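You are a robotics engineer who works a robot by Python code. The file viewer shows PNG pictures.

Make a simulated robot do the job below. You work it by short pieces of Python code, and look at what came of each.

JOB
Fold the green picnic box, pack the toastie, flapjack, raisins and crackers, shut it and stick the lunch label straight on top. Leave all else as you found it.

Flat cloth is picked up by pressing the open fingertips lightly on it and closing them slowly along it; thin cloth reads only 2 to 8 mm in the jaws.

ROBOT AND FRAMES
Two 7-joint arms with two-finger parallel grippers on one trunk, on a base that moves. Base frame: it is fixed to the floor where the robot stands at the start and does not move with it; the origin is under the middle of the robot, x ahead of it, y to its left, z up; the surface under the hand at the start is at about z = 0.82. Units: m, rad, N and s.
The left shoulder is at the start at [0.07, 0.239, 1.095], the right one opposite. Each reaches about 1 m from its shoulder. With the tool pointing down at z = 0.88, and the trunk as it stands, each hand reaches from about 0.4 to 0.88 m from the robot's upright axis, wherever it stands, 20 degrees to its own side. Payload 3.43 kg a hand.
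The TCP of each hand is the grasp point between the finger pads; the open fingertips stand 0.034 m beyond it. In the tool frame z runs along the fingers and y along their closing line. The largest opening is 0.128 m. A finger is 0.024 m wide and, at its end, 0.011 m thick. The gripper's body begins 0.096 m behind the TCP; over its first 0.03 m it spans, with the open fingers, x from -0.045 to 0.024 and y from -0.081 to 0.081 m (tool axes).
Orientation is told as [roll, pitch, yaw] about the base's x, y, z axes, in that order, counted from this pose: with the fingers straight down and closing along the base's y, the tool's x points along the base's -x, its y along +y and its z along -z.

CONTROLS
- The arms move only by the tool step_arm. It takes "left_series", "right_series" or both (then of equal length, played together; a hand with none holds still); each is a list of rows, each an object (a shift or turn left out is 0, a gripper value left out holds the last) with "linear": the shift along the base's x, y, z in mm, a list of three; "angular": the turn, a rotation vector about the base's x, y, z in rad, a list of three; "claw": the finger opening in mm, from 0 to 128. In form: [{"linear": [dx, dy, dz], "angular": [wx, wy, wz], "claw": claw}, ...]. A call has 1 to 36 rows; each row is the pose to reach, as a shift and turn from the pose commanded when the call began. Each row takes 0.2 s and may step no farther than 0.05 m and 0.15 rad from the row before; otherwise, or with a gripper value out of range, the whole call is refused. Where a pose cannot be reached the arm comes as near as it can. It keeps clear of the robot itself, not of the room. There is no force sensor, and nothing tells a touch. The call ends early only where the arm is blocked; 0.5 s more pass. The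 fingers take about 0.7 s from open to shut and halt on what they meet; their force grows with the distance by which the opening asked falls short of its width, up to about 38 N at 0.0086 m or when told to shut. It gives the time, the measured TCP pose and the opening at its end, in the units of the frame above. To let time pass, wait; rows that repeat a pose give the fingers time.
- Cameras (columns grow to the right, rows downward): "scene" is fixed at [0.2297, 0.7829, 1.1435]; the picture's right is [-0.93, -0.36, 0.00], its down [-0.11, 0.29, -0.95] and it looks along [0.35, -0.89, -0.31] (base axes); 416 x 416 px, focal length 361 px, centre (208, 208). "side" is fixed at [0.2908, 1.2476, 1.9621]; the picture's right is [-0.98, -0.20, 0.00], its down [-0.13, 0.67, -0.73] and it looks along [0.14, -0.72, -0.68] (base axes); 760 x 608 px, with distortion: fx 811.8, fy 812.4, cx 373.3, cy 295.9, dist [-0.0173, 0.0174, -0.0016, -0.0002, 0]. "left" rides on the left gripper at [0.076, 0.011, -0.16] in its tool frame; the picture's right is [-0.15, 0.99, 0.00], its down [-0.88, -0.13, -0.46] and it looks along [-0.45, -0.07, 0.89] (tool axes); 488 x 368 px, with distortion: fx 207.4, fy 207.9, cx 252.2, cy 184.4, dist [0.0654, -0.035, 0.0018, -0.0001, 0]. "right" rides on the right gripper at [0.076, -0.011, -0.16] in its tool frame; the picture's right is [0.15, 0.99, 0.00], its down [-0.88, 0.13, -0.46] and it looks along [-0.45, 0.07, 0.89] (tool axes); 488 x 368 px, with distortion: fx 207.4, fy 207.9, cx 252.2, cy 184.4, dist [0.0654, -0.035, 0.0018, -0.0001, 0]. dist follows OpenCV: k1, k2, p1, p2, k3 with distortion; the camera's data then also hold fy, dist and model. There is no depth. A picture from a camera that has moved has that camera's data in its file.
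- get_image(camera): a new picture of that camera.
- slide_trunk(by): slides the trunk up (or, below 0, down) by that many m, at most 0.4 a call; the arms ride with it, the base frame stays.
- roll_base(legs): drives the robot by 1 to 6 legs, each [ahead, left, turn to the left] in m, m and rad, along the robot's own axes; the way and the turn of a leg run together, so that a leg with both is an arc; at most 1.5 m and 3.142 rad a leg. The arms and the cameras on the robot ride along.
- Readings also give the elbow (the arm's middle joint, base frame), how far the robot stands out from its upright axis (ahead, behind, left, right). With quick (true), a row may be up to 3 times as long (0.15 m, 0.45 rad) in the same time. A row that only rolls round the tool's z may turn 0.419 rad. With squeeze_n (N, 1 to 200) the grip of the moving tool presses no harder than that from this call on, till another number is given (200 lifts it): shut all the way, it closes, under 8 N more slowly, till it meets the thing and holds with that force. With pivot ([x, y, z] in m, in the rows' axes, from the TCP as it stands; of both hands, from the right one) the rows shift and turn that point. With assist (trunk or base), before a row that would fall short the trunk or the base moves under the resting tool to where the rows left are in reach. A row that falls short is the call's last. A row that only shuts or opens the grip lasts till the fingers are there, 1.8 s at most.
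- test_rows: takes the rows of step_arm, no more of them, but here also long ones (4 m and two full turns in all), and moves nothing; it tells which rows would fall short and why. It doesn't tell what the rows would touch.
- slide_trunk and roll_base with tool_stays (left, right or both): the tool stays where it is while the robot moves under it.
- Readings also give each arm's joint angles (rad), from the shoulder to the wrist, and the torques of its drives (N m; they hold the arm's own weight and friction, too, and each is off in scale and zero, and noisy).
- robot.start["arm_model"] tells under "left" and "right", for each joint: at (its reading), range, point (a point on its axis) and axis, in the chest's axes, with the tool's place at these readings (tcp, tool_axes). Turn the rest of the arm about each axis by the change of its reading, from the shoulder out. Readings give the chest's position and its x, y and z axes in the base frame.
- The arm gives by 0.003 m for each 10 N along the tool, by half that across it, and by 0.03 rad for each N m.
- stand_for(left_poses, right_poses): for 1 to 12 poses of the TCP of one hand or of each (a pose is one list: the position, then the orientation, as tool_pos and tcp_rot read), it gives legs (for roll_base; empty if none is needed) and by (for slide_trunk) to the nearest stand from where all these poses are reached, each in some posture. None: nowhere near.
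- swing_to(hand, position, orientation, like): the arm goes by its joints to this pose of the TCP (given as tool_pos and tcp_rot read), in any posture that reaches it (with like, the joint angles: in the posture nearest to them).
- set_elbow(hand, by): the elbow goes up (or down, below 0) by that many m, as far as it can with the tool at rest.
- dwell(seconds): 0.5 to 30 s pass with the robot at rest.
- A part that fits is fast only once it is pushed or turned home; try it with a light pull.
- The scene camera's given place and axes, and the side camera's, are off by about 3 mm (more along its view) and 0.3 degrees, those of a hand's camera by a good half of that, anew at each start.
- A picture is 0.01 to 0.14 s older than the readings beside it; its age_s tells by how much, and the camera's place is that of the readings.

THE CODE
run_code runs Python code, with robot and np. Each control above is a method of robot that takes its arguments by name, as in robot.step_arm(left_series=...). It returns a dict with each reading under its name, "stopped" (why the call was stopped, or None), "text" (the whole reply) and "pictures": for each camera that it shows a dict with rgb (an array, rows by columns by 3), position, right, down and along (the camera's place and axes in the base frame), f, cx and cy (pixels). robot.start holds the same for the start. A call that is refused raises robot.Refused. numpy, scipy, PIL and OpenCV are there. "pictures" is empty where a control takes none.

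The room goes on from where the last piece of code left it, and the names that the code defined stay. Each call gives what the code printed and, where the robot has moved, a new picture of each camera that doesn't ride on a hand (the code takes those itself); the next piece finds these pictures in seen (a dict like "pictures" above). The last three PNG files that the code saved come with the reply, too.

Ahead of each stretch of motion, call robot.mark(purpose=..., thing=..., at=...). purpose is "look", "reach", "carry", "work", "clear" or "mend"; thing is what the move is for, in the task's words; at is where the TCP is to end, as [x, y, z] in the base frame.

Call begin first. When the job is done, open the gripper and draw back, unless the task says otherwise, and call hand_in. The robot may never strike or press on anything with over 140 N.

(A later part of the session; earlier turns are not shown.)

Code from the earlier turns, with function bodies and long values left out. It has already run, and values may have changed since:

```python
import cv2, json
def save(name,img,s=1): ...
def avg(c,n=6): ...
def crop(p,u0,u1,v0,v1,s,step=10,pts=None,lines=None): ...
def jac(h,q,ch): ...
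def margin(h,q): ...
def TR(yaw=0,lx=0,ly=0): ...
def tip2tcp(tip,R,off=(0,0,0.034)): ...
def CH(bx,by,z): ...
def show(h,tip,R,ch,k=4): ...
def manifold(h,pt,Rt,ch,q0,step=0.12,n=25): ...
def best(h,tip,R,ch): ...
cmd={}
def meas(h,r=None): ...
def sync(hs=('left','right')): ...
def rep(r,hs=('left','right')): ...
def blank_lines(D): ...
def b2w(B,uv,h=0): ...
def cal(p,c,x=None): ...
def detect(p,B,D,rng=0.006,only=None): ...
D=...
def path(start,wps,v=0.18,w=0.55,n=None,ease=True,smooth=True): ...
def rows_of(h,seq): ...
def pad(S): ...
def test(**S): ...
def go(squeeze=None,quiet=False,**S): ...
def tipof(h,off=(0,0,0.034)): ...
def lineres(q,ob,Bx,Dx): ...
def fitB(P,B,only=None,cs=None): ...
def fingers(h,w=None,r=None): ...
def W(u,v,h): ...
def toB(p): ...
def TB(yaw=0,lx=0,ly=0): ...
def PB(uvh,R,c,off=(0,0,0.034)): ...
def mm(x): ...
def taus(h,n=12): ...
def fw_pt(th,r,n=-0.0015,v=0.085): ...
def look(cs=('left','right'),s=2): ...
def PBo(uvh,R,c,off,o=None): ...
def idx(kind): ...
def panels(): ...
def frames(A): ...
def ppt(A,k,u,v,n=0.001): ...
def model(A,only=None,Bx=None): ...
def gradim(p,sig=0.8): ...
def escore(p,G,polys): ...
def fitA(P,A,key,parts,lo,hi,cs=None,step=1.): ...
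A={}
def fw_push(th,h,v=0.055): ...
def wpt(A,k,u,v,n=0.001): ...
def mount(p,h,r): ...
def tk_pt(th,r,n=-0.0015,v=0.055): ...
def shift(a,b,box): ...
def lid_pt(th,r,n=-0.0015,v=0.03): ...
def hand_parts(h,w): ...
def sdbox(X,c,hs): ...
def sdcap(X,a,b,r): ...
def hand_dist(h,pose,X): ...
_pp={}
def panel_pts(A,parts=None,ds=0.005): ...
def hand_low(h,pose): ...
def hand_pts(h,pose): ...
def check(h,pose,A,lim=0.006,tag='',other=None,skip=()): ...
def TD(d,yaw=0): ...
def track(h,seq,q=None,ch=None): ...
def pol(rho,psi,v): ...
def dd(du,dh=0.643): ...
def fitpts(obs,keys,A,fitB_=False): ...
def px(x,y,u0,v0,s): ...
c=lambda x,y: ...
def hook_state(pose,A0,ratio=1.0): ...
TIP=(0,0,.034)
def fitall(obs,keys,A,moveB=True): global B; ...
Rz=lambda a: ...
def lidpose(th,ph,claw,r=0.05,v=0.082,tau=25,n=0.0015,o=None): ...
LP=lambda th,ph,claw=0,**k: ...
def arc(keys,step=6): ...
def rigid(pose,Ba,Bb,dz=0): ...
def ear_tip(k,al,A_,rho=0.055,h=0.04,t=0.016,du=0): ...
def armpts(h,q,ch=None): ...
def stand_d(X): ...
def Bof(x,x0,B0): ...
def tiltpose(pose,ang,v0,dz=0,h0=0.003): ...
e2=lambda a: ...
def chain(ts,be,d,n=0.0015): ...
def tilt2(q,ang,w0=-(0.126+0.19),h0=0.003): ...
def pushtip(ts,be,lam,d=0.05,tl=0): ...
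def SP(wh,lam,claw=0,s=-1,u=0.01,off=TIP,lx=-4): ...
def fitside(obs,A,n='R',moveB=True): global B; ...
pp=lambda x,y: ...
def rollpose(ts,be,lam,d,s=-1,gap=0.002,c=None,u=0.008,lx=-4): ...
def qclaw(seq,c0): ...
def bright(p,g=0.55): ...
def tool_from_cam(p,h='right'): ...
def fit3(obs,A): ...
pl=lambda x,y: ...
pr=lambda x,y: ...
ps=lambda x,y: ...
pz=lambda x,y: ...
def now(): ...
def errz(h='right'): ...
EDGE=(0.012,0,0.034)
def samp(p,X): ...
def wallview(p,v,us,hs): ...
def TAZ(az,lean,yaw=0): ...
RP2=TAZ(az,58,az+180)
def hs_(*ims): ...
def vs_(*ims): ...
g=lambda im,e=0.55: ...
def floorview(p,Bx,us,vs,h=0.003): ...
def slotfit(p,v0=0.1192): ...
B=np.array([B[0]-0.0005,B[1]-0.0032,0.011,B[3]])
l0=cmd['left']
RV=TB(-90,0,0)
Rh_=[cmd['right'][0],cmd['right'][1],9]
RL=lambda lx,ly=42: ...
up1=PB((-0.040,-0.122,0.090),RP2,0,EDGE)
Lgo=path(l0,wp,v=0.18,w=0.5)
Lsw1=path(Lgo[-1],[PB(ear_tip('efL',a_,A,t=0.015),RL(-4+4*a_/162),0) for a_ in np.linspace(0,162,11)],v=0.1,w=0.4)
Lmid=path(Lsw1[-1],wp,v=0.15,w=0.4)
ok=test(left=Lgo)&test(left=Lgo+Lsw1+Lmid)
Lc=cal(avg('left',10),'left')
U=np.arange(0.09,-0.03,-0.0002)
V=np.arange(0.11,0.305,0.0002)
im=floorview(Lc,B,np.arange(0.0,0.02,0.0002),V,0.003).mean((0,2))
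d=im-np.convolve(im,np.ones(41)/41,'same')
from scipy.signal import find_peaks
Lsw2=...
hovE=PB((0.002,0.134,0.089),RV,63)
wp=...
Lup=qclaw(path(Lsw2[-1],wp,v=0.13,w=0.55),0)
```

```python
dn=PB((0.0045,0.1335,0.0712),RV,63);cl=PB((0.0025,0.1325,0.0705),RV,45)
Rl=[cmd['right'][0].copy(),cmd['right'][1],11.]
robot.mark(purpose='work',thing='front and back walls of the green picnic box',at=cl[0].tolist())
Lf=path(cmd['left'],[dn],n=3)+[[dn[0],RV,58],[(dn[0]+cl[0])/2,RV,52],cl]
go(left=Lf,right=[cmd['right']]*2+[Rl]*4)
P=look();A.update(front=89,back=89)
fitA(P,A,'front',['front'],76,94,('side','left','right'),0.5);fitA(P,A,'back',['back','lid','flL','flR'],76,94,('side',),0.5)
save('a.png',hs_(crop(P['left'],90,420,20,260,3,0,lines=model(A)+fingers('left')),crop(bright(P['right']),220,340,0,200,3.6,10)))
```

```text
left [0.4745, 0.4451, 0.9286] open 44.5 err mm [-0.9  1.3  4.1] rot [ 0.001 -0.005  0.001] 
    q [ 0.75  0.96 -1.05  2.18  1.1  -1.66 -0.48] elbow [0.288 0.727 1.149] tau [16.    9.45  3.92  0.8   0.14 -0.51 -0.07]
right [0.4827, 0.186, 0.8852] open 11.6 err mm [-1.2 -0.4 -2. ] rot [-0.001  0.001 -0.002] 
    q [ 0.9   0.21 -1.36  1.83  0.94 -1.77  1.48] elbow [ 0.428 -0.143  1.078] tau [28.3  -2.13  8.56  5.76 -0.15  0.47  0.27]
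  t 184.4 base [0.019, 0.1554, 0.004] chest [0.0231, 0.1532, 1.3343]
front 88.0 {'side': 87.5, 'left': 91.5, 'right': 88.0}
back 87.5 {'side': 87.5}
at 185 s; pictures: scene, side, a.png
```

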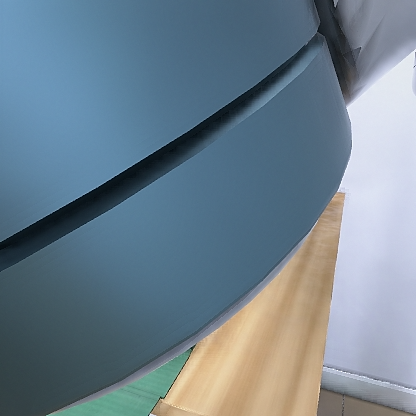

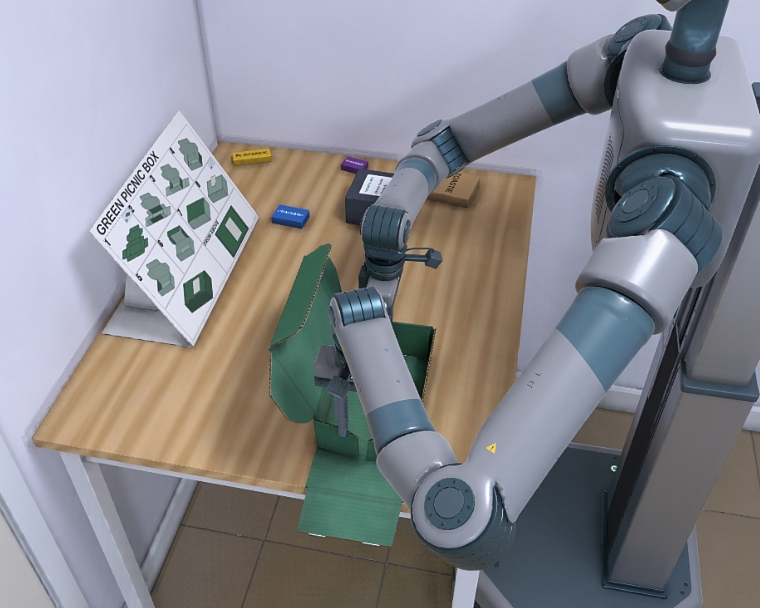

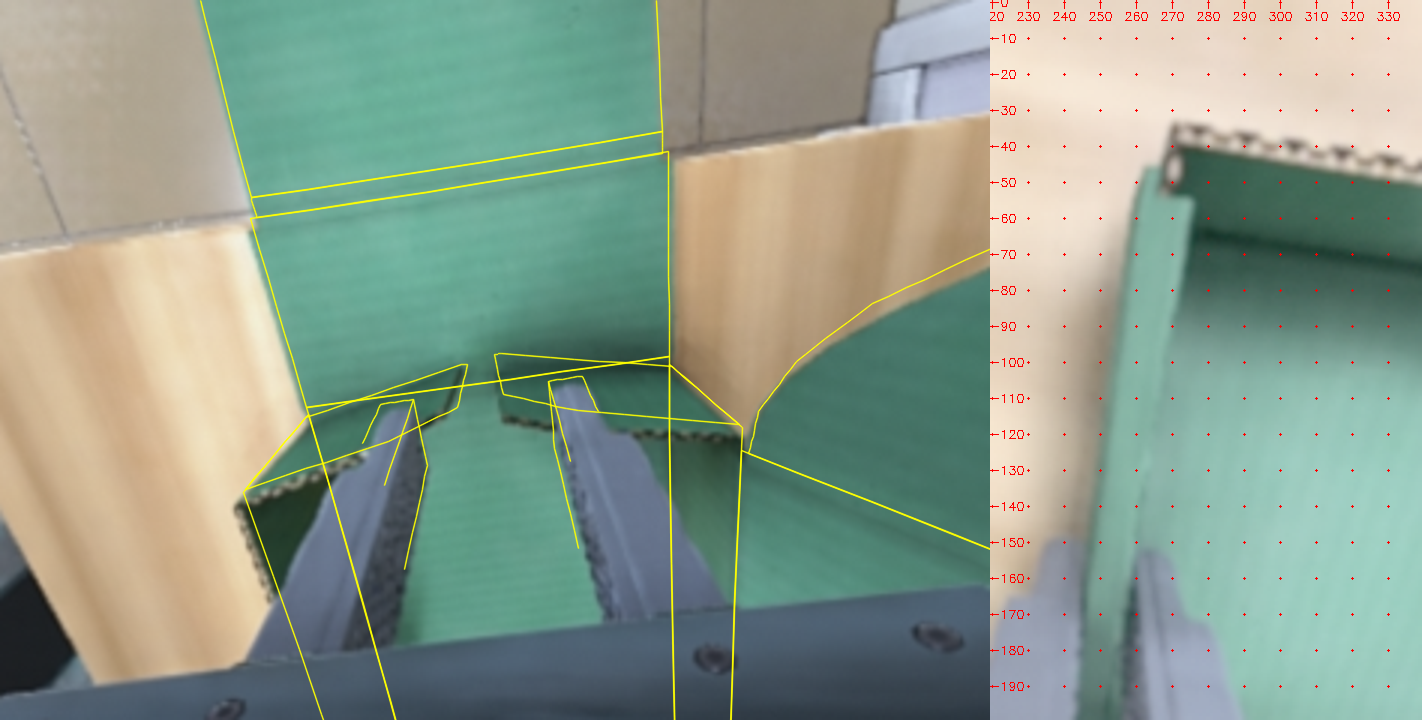

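```python
Rl=[cmd['right'][0].copy(),cmd['right'][1],9.2]
go(right=[Rl],quiet=True)
Pa=look()
up_=PB((0.0025,0.1325,0.086),RV,45)
robot.mark(purpose='clear',thing='left ears of the green picnic box',at=up_[0].tolist())
go(left=path(cmd['left'],[up_],n=2))
P=look()
fitA(P,A,'front',['front'],76,94,('side','left','right'),0.5);fitA(P,A,'back',['back','lid','flL','flR'],76,94,('side',),0.5)
save('a.png',hs_(crop(P['left'],90,420,20,260,3,0,lines=model(A)+fingers('left')),crop(bright(Pa['right']),240,320,0,200,3.6,10),crop(bright(P['right']),240,320,0,200,3.6,10)))
save('b.png',hs_(crop(Pa['side'],250,450,230,450,4,20),crop(P['side'],250,450,230,450,4,20)))
```

```text
left [0.4755, 0.4432, 0.9434] open 45.0 err mm [ 0.1 -0.6  3.4] rot [0.001 0.004 0.005] 
    q [ 0.78  0.96 -1.04  2.2   1.13 -1.69 -0.46] elbow [0.293 0.722 1.154] tau [19.58  9.67  5.88  0.96 -0.03 -0.68 -0.2 ]
right [0.485, 0.1882, 0.887] open 10.0 err mm [ 1.1  1.8 -0.2] rot [-0.002  0.003  0.004] 
    q [ 0.91  0.21 -1.36  1.83  0.95 -1.77  1.48] elbow [ 0.428 -0.143  1.078] tau [28.78 -1.45  8.42  6.04  0.04 -0.02  0.24]
  t 186.2 base [0.019, 0.1555, 0.004] chest [0.0236, 0.154, 1.334]
front 88.0 {'side': 87.0, 'left': 89.0, 'right': 88.0}
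back 82.5 {'side': 82.5}
at 186 s; pictures: scene, side, a.png, b.png
```

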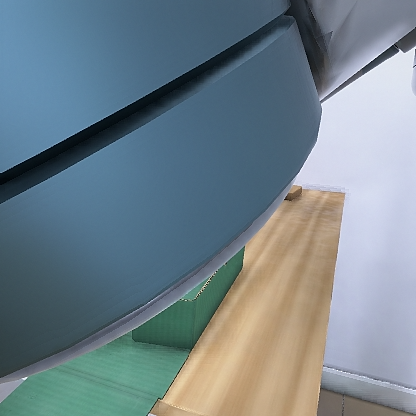

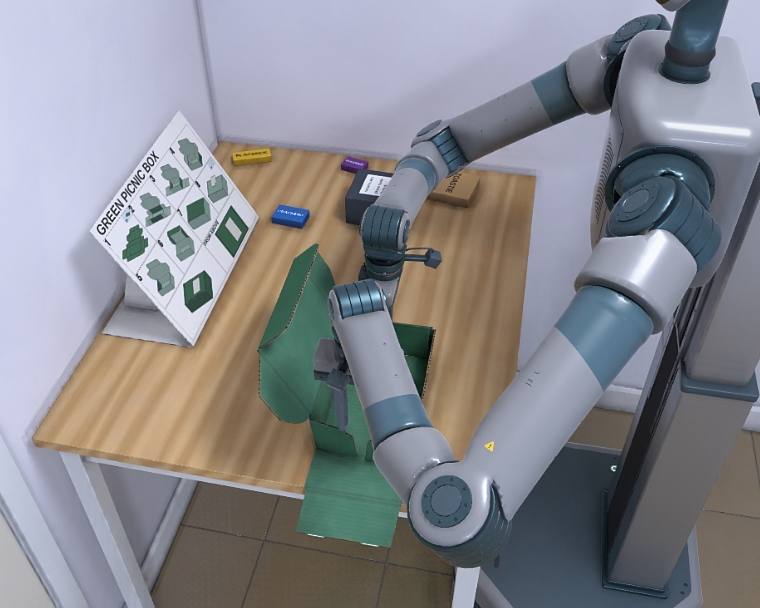

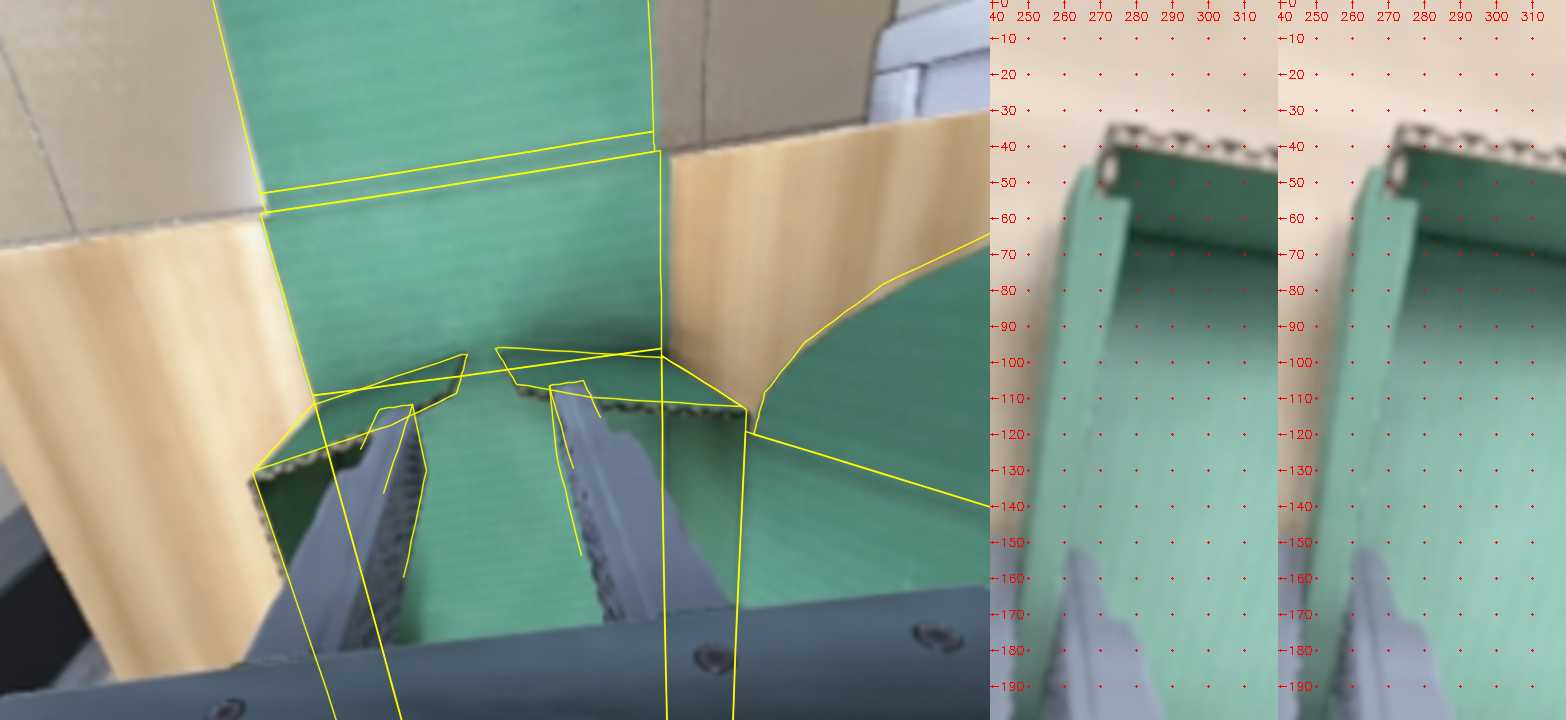

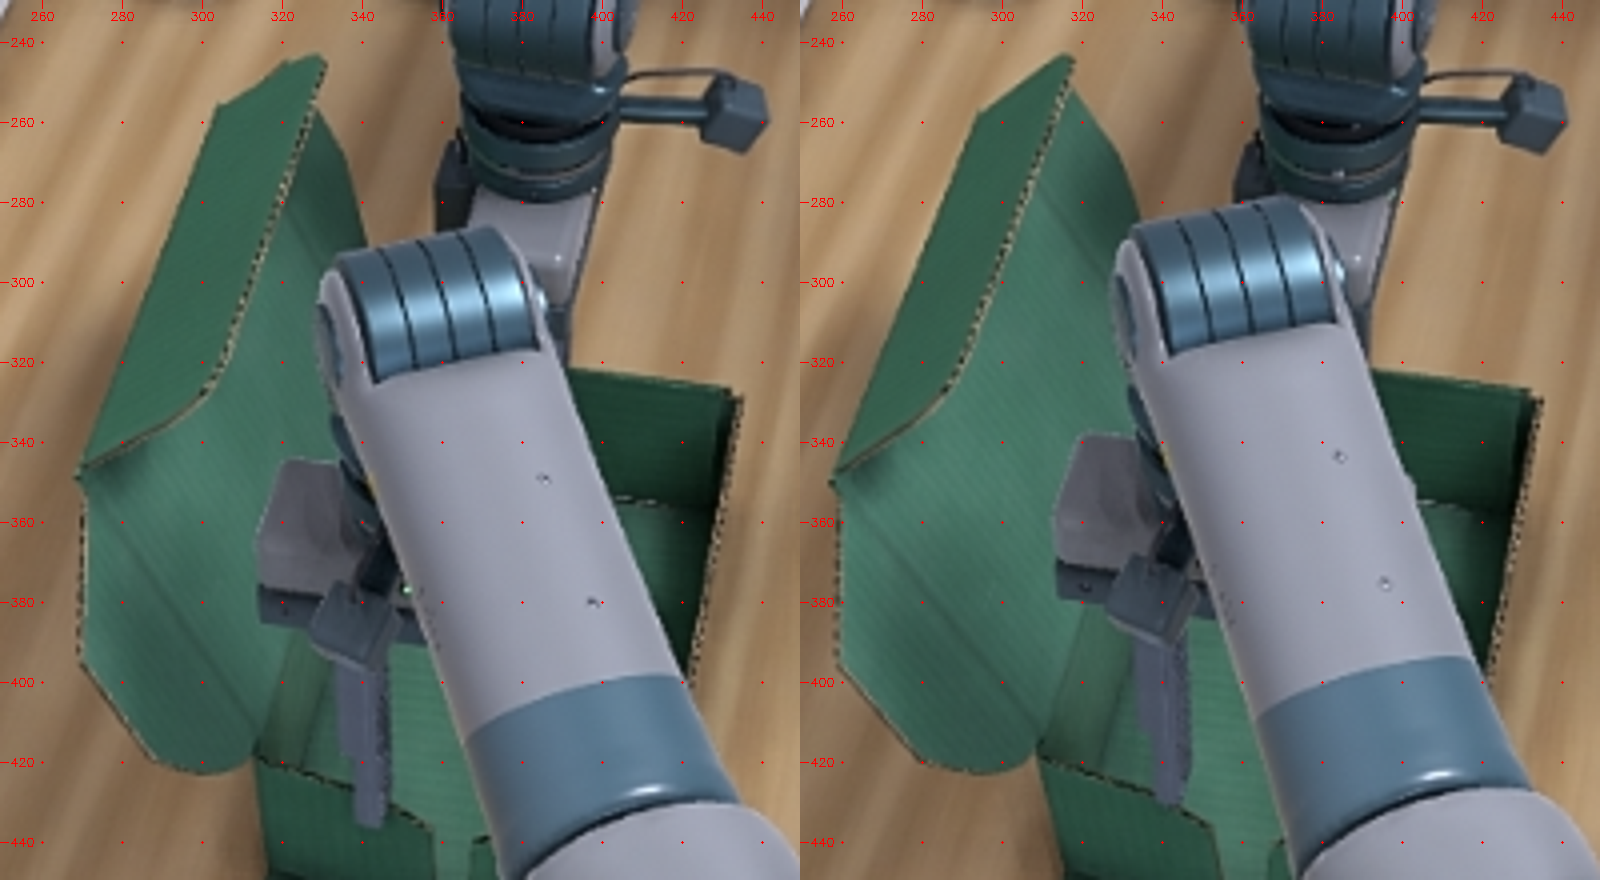

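```python
import inspect
P=look()
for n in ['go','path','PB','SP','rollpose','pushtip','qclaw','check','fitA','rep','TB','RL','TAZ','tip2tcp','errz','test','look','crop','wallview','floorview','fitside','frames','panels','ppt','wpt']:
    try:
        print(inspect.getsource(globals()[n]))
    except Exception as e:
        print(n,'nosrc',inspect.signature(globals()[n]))
print(B,D)
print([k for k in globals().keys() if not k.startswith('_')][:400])
```

```text
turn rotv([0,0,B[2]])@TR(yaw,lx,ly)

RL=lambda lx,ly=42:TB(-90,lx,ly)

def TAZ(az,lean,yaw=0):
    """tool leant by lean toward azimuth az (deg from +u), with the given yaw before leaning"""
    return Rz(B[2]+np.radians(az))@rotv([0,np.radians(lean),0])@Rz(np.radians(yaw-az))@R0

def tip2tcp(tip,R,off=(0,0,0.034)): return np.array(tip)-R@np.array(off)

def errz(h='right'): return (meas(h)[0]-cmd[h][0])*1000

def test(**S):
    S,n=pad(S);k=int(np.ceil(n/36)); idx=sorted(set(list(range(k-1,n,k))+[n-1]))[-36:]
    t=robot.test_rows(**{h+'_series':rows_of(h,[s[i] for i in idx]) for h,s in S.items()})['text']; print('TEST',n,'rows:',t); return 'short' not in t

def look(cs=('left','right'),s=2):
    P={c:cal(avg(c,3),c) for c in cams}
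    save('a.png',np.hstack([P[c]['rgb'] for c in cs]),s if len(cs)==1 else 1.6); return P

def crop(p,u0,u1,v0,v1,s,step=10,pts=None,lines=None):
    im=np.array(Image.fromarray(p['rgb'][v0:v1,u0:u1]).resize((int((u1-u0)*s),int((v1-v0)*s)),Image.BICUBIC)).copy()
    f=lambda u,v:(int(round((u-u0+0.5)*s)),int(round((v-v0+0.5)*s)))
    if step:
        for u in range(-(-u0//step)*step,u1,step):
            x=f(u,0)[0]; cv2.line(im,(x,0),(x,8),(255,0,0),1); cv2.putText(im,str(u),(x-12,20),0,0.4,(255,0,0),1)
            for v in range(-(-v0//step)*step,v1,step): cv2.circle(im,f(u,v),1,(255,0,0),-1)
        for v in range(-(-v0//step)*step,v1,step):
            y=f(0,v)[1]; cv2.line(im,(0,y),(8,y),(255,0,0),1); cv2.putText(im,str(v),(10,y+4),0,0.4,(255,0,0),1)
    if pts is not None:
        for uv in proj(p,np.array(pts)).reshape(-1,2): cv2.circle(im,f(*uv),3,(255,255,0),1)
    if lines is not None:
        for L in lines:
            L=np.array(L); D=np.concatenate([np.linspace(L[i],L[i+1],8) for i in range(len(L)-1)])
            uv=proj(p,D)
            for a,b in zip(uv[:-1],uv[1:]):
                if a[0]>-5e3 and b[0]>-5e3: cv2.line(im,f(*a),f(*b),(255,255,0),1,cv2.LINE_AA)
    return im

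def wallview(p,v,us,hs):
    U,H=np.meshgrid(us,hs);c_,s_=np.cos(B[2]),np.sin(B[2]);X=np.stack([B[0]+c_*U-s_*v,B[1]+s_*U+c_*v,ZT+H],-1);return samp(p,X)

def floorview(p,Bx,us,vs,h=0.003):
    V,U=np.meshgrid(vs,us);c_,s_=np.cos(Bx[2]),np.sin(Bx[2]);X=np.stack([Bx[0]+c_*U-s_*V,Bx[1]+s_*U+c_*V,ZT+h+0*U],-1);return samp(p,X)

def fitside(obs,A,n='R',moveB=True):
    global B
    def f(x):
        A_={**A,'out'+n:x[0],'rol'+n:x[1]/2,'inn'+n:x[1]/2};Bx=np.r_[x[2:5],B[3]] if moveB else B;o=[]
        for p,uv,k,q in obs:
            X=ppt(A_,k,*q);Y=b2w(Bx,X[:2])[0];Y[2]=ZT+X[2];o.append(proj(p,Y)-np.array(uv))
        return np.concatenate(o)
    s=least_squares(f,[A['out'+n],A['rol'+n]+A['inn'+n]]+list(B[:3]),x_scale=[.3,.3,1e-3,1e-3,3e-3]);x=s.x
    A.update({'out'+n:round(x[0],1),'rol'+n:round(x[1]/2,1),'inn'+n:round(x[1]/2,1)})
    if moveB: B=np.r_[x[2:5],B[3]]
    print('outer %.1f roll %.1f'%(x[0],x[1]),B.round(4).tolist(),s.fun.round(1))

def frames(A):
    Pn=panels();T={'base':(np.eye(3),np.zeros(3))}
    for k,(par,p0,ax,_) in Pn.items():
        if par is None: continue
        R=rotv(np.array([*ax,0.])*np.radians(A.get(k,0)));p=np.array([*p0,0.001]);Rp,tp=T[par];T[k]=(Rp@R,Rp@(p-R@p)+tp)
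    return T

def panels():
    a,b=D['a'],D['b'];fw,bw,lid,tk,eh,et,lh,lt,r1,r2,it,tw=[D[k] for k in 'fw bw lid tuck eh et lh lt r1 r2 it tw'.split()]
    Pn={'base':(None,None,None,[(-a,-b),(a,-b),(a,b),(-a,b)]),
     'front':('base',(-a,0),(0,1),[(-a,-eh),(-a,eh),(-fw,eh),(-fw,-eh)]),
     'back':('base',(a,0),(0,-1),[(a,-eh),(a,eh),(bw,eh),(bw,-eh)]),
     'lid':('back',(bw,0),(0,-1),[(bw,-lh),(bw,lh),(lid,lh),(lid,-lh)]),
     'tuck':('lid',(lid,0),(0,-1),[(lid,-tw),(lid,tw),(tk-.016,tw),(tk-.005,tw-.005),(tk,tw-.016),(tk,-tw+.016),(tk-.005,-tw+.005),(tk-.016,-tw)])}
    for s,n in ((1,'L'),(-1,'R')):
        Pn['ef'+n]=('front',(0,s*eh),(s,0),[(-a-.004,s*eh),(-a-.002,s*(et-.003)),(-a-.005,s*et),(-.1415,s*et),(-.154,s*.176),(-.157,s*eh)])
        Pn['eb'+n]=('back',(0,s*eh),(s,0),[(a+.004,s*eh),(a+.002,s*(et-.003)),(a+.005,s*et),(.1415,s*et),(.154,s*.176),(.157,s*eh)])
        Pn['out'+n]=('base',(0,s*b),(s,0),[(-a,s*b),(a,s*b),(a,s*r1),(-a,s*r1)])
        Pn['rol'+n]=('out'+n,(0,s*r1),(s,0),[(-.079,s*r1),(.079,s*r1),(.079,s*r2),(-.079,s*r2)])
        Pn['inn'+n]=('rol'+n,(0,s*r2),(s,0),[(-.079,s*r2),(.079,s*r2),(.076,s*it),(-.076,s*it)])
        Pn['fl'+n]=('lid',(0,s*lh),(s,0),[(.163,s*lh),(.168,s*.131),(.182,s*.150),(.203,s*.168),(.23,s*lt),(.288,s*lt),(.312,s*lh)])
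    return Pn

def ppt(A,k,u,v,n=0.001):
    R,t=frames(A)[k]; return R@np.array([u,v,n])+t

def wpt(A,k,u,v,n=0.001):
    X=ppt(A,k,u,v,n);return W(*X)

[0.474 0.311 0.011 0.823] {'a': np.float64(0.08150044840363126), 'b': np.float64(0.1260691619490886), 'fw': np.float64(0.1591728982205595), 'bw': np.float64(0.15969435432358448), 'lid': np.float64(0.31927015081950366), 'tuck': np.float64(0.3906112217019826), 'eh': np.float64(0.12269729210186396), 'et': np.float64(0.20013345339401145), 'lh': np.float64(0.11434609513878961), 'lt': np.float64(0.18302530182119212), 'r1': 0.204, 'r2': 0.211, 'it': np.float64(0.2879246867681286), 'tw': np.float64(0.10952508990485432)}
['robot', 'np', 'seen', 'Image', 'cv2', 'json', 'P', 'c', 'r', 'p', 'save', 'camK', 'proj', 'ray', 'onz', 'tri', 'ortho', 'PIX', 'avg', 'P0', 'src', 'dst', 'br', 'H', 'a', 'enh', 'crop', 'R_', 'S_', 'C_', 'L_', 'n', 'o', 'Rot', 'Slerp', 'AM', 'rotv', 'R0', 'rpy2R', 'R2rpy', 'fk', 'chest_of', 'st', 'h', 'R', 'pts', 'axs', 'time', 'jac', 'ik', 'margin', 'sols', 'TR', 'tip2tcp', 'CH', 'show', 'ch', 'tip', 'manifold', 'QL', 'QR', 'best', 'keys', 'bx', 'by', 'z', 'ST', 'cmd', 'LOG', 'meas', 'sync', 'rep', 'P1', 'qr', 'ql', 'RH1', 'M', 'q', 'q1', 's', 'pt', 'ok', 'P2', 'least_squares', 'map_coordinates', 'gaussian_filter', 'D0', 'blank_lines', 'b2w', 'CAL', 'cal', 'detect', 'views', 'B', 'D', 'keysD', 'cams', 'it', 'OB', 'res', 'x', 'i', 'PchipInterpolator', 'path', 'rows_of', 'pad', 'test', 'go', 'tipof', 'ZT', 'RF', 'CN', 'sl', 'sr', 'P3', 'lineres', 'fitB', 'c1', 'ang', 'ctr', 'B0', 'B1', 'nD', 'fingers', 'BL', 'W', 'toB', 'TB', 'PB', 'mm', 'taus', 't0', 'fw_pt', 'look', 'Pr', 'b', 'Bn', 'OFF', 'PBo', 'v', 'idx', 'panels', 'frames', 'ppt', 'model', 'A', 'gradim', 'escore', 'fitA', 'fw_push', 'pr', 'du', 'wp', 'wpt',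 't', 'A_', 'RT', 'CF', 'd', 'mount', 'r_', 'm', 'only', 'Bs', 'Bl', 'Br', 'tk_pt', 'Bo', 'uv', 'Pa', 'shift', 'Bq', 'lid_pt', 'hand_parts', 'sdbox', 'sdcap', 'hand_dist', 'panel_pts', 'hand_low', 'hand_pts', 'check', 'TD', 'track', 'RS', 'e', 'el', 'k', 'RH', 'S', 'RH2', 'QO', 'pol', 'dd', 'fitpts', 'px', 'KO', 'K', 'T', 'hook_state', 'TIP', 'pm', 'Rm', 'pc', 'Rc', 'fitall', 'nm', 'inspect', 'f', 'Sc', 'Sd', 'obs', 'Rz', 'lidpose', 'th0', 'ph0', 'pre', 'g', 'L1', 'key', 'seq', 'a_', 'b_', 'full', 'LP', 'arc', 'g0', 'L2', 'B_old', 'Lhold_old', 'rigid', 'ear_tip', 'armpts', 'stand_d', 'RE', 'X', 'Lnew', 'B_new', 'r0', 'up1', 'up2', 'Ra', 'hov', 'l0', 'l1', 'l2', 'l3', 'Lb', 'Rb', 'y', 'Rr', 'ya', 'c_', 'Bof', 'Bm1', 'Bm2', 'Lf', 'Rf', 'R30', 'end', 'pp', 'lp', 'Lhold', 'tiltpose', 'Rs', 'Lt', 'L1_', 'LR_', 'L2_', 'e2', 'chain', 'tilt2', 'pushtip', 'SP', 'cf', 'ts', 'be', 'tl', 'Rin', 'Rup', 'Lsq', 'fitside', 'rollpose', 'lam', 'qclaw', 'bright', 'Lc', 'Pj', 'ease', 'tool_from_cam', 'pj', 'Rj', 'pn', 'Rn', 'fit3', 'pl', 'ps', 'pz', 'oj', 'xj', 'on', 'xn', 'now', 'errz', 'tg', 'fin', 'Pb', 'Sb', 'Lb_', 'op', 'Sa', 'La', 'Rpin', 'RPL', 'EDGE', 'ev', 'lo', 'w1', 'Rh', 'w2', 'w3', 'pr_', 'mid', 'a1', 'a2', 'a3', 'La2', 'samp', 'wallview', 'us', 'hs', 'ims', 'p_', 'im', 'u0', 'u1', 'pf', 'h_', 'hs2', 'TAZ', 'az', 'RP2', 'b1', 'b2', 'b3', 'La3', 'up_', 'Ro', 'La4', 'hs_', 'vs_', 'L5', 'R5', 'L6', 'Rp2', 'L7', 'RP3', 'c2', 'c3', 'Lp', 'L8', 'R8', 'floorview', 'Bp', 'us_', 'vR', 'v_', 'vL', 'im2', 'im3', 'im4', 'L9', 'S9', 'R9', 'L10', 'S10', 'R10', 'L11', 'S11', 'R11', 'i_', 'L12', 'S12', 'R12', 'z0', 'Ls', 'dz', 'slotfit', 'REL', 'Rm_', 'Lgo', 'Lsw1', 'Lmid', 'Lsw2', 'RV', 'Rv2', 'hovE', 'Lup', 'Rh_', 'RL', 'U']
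at 186 s; pictures: a.png
```

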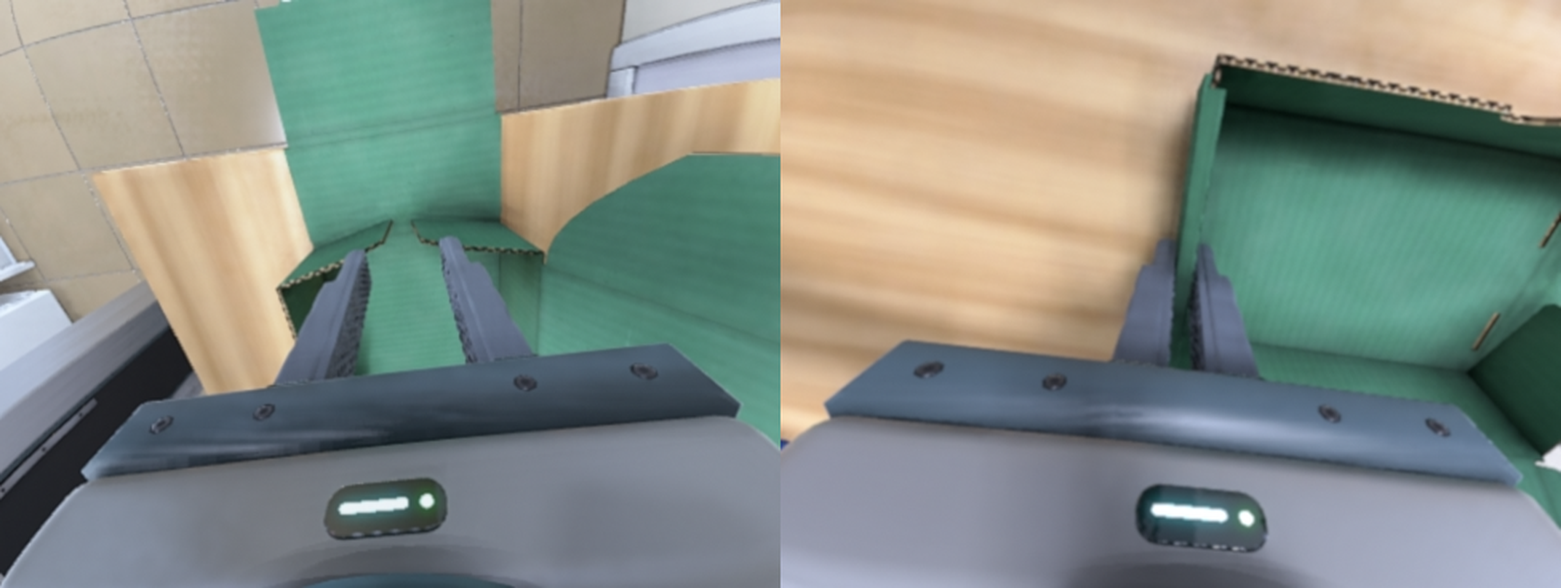

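```python
print(A)
save('b.png',P['side']['rgb'],2); save('c.png',P['scene']['rgb'],2.5)
```

```text
{'front': 88.0, 'efL': 79.0, 'efR': 90, 'tuck': 74.0, 'lid': -22.0, 'back': 82.5, 'flL': 7.0, 'flR': -2.0, 'ebL': 77.0, 'ebR': 90, 'outR': 90, 'rolR': 65, 'innR': 115}
at 186 s; pictures: b.png, c.png
```

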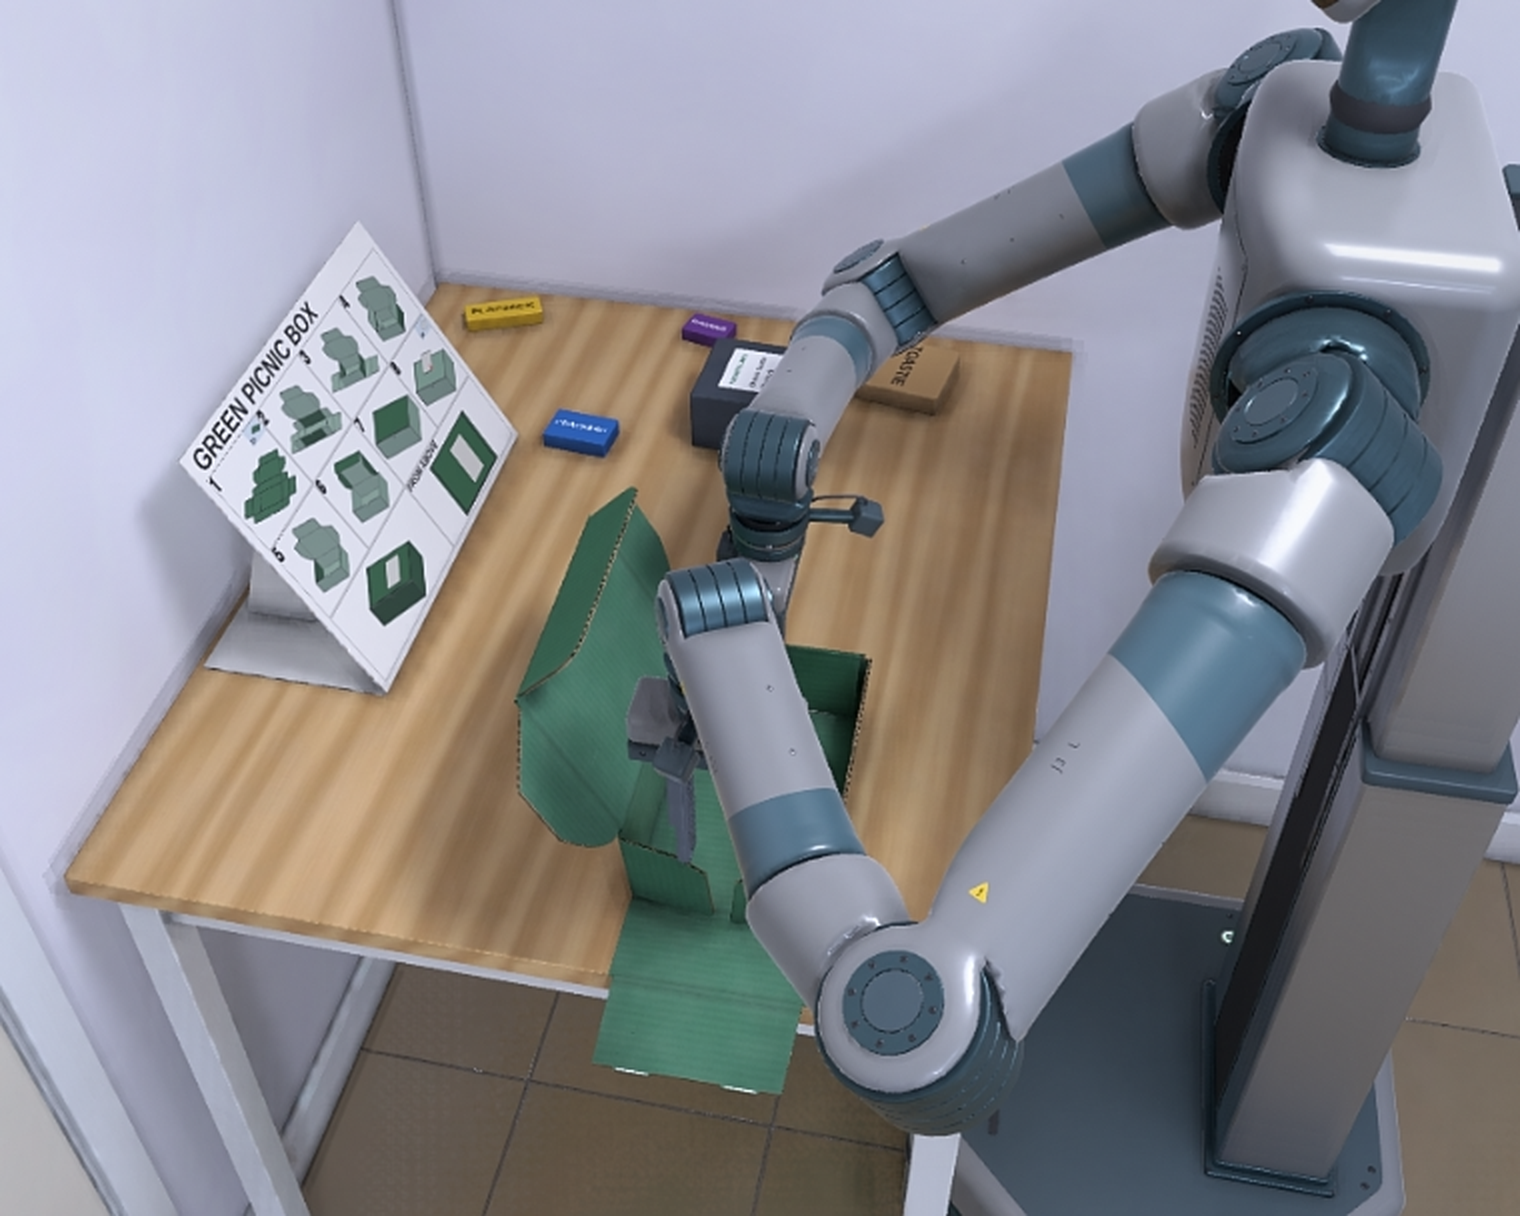

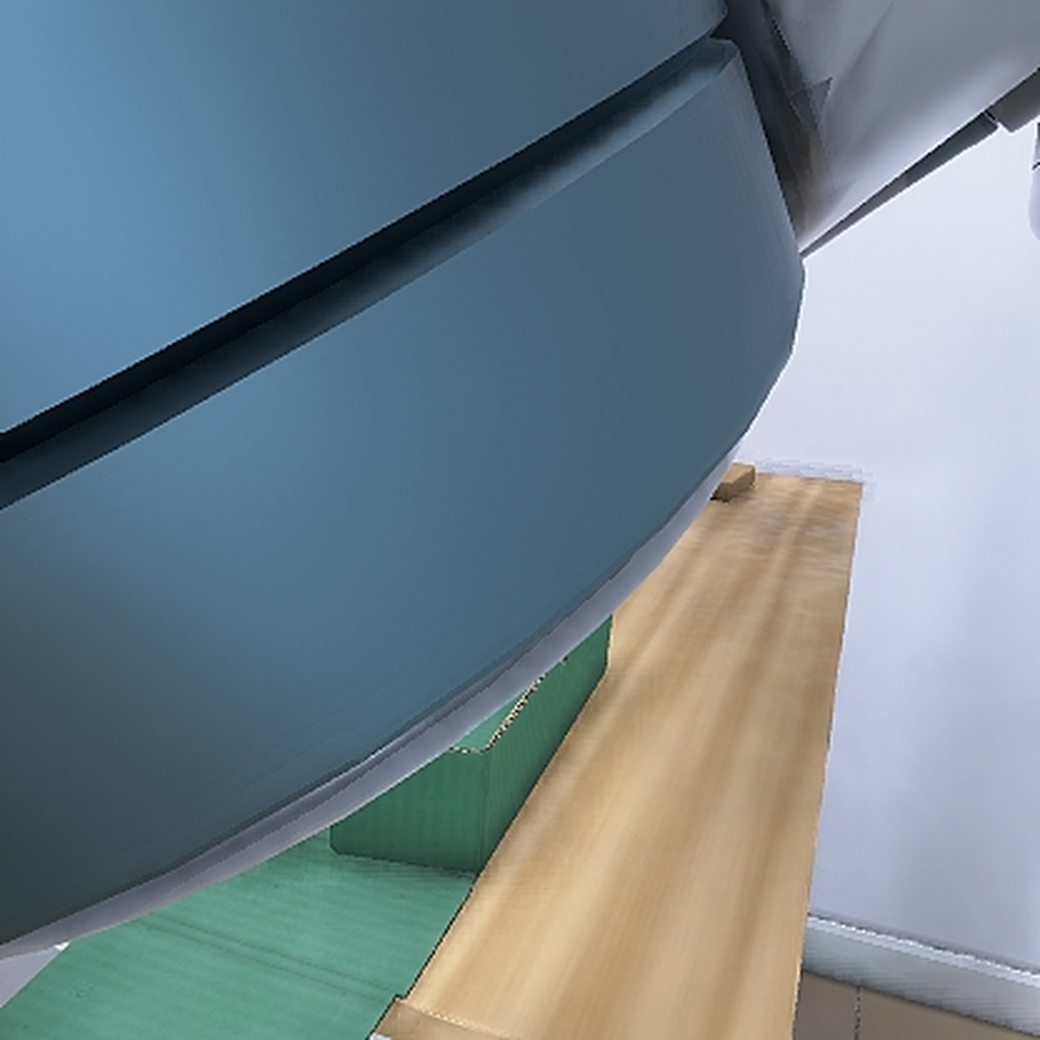

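```python
w0=PB((0.0045,0.1335,0.086),RV,63);w1=PB((0.0045,0.1335,0.0712),RV,63)
w2=PB((0.0040,0.1333,0.0710),RV,58);w3=PB((0.0033,0.133,0.0708),RV,52);w4=PB((0.0025,0.1325,0.0705),RV,45)
L=[w0,w0]+path(w0,[w1],v=0.04)+[w2,w3,w4,w4]
robot.mark(purpose='work',thing='front and back walls of the picnic box',at=w4[0].tolist())
r=go(left=L)
P=look()
for k,parts in (('back',['back','ebL']),('front',['front','efL'])): fitA(P,A,k,parts,78,95,step=0.5)
print(r['right_opening'])
```

```text
left [0.4781, 0.4448, 0.9319] open 45.3 err mm [2.7 1.  7.4] rot [-0.001 -0.014  0.006] 
    q [ 0.78  0.97 -1.07  2.19  1.11 -1.65 -0.47] elbow [0.288 0.731 1.154] tau [10.33  9.9   2.46  1.24  1.01 -1.01 -0.11]
right [0.4845, 0.1879, 0.887] open 9.1 err mm [ 0.6  1.5 -0.2] rot [-0.002  0.003  0.004] 
    q [ 0.91  0.2  -1.36  1.83  0.95 -1.77  1.48] elbow [ 0.43  -0.143  1.075] tau [29.1  -0.53  8.64  4.83 -0.08  0.16  0.26]
  t 188.4 base [0.019, 0.1555, 0.004] chest [0.0231, 0.153, 1.3329]
back 87.0 {'scene': 80.5, 'side': 86.5, 'left': 87.0, 'right': 88.0}
front 85.5 {'scene': 78.5, 'side': 84.5, 'left': 83.5, 'right': 85.5}
0.0091
at 188 s; pictures: scene, side, a.png
```

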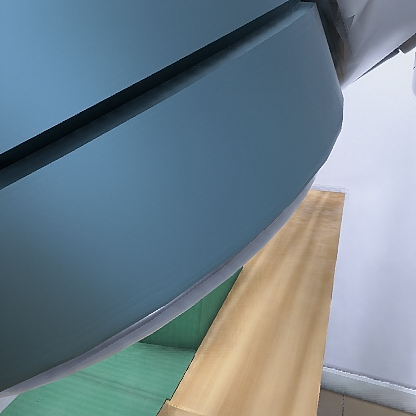

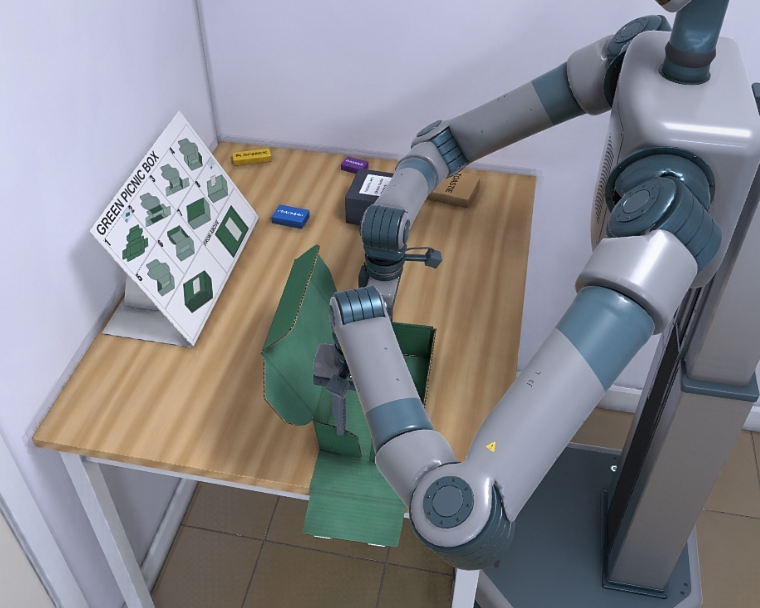

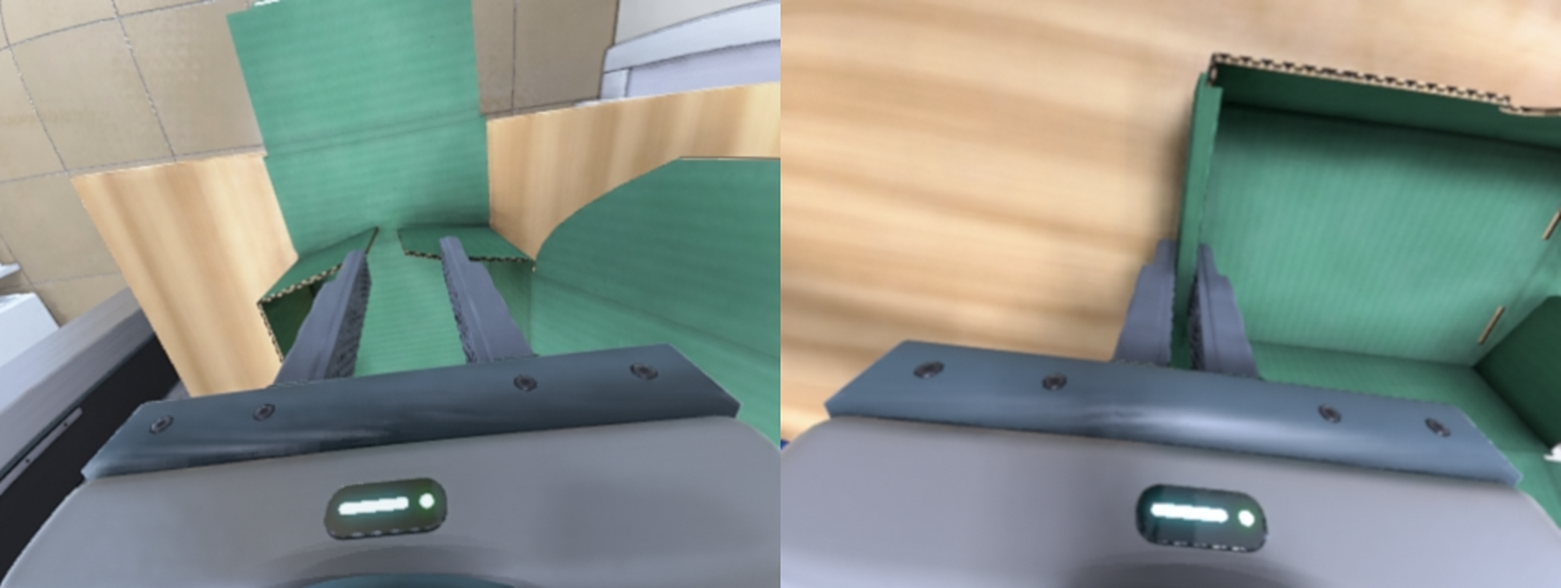

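```python
print(slotfit(P['right']))
save('a.png',crop(P['side'],370,450,310,400,10,step=10),1)
save('b.png',crop(P['right'],220,340,20,200,6,step=10),1)
save('c.png',crop(P['left'],140,360,80,240,5,step=20,lines=model(A,['front','back','efL','ebL','outL'])),1)
```

```text
[[ 0.034  0.116]
 [-0.042  0.114]]
at 188 s; pictures: a.png, b.png, c.png
```

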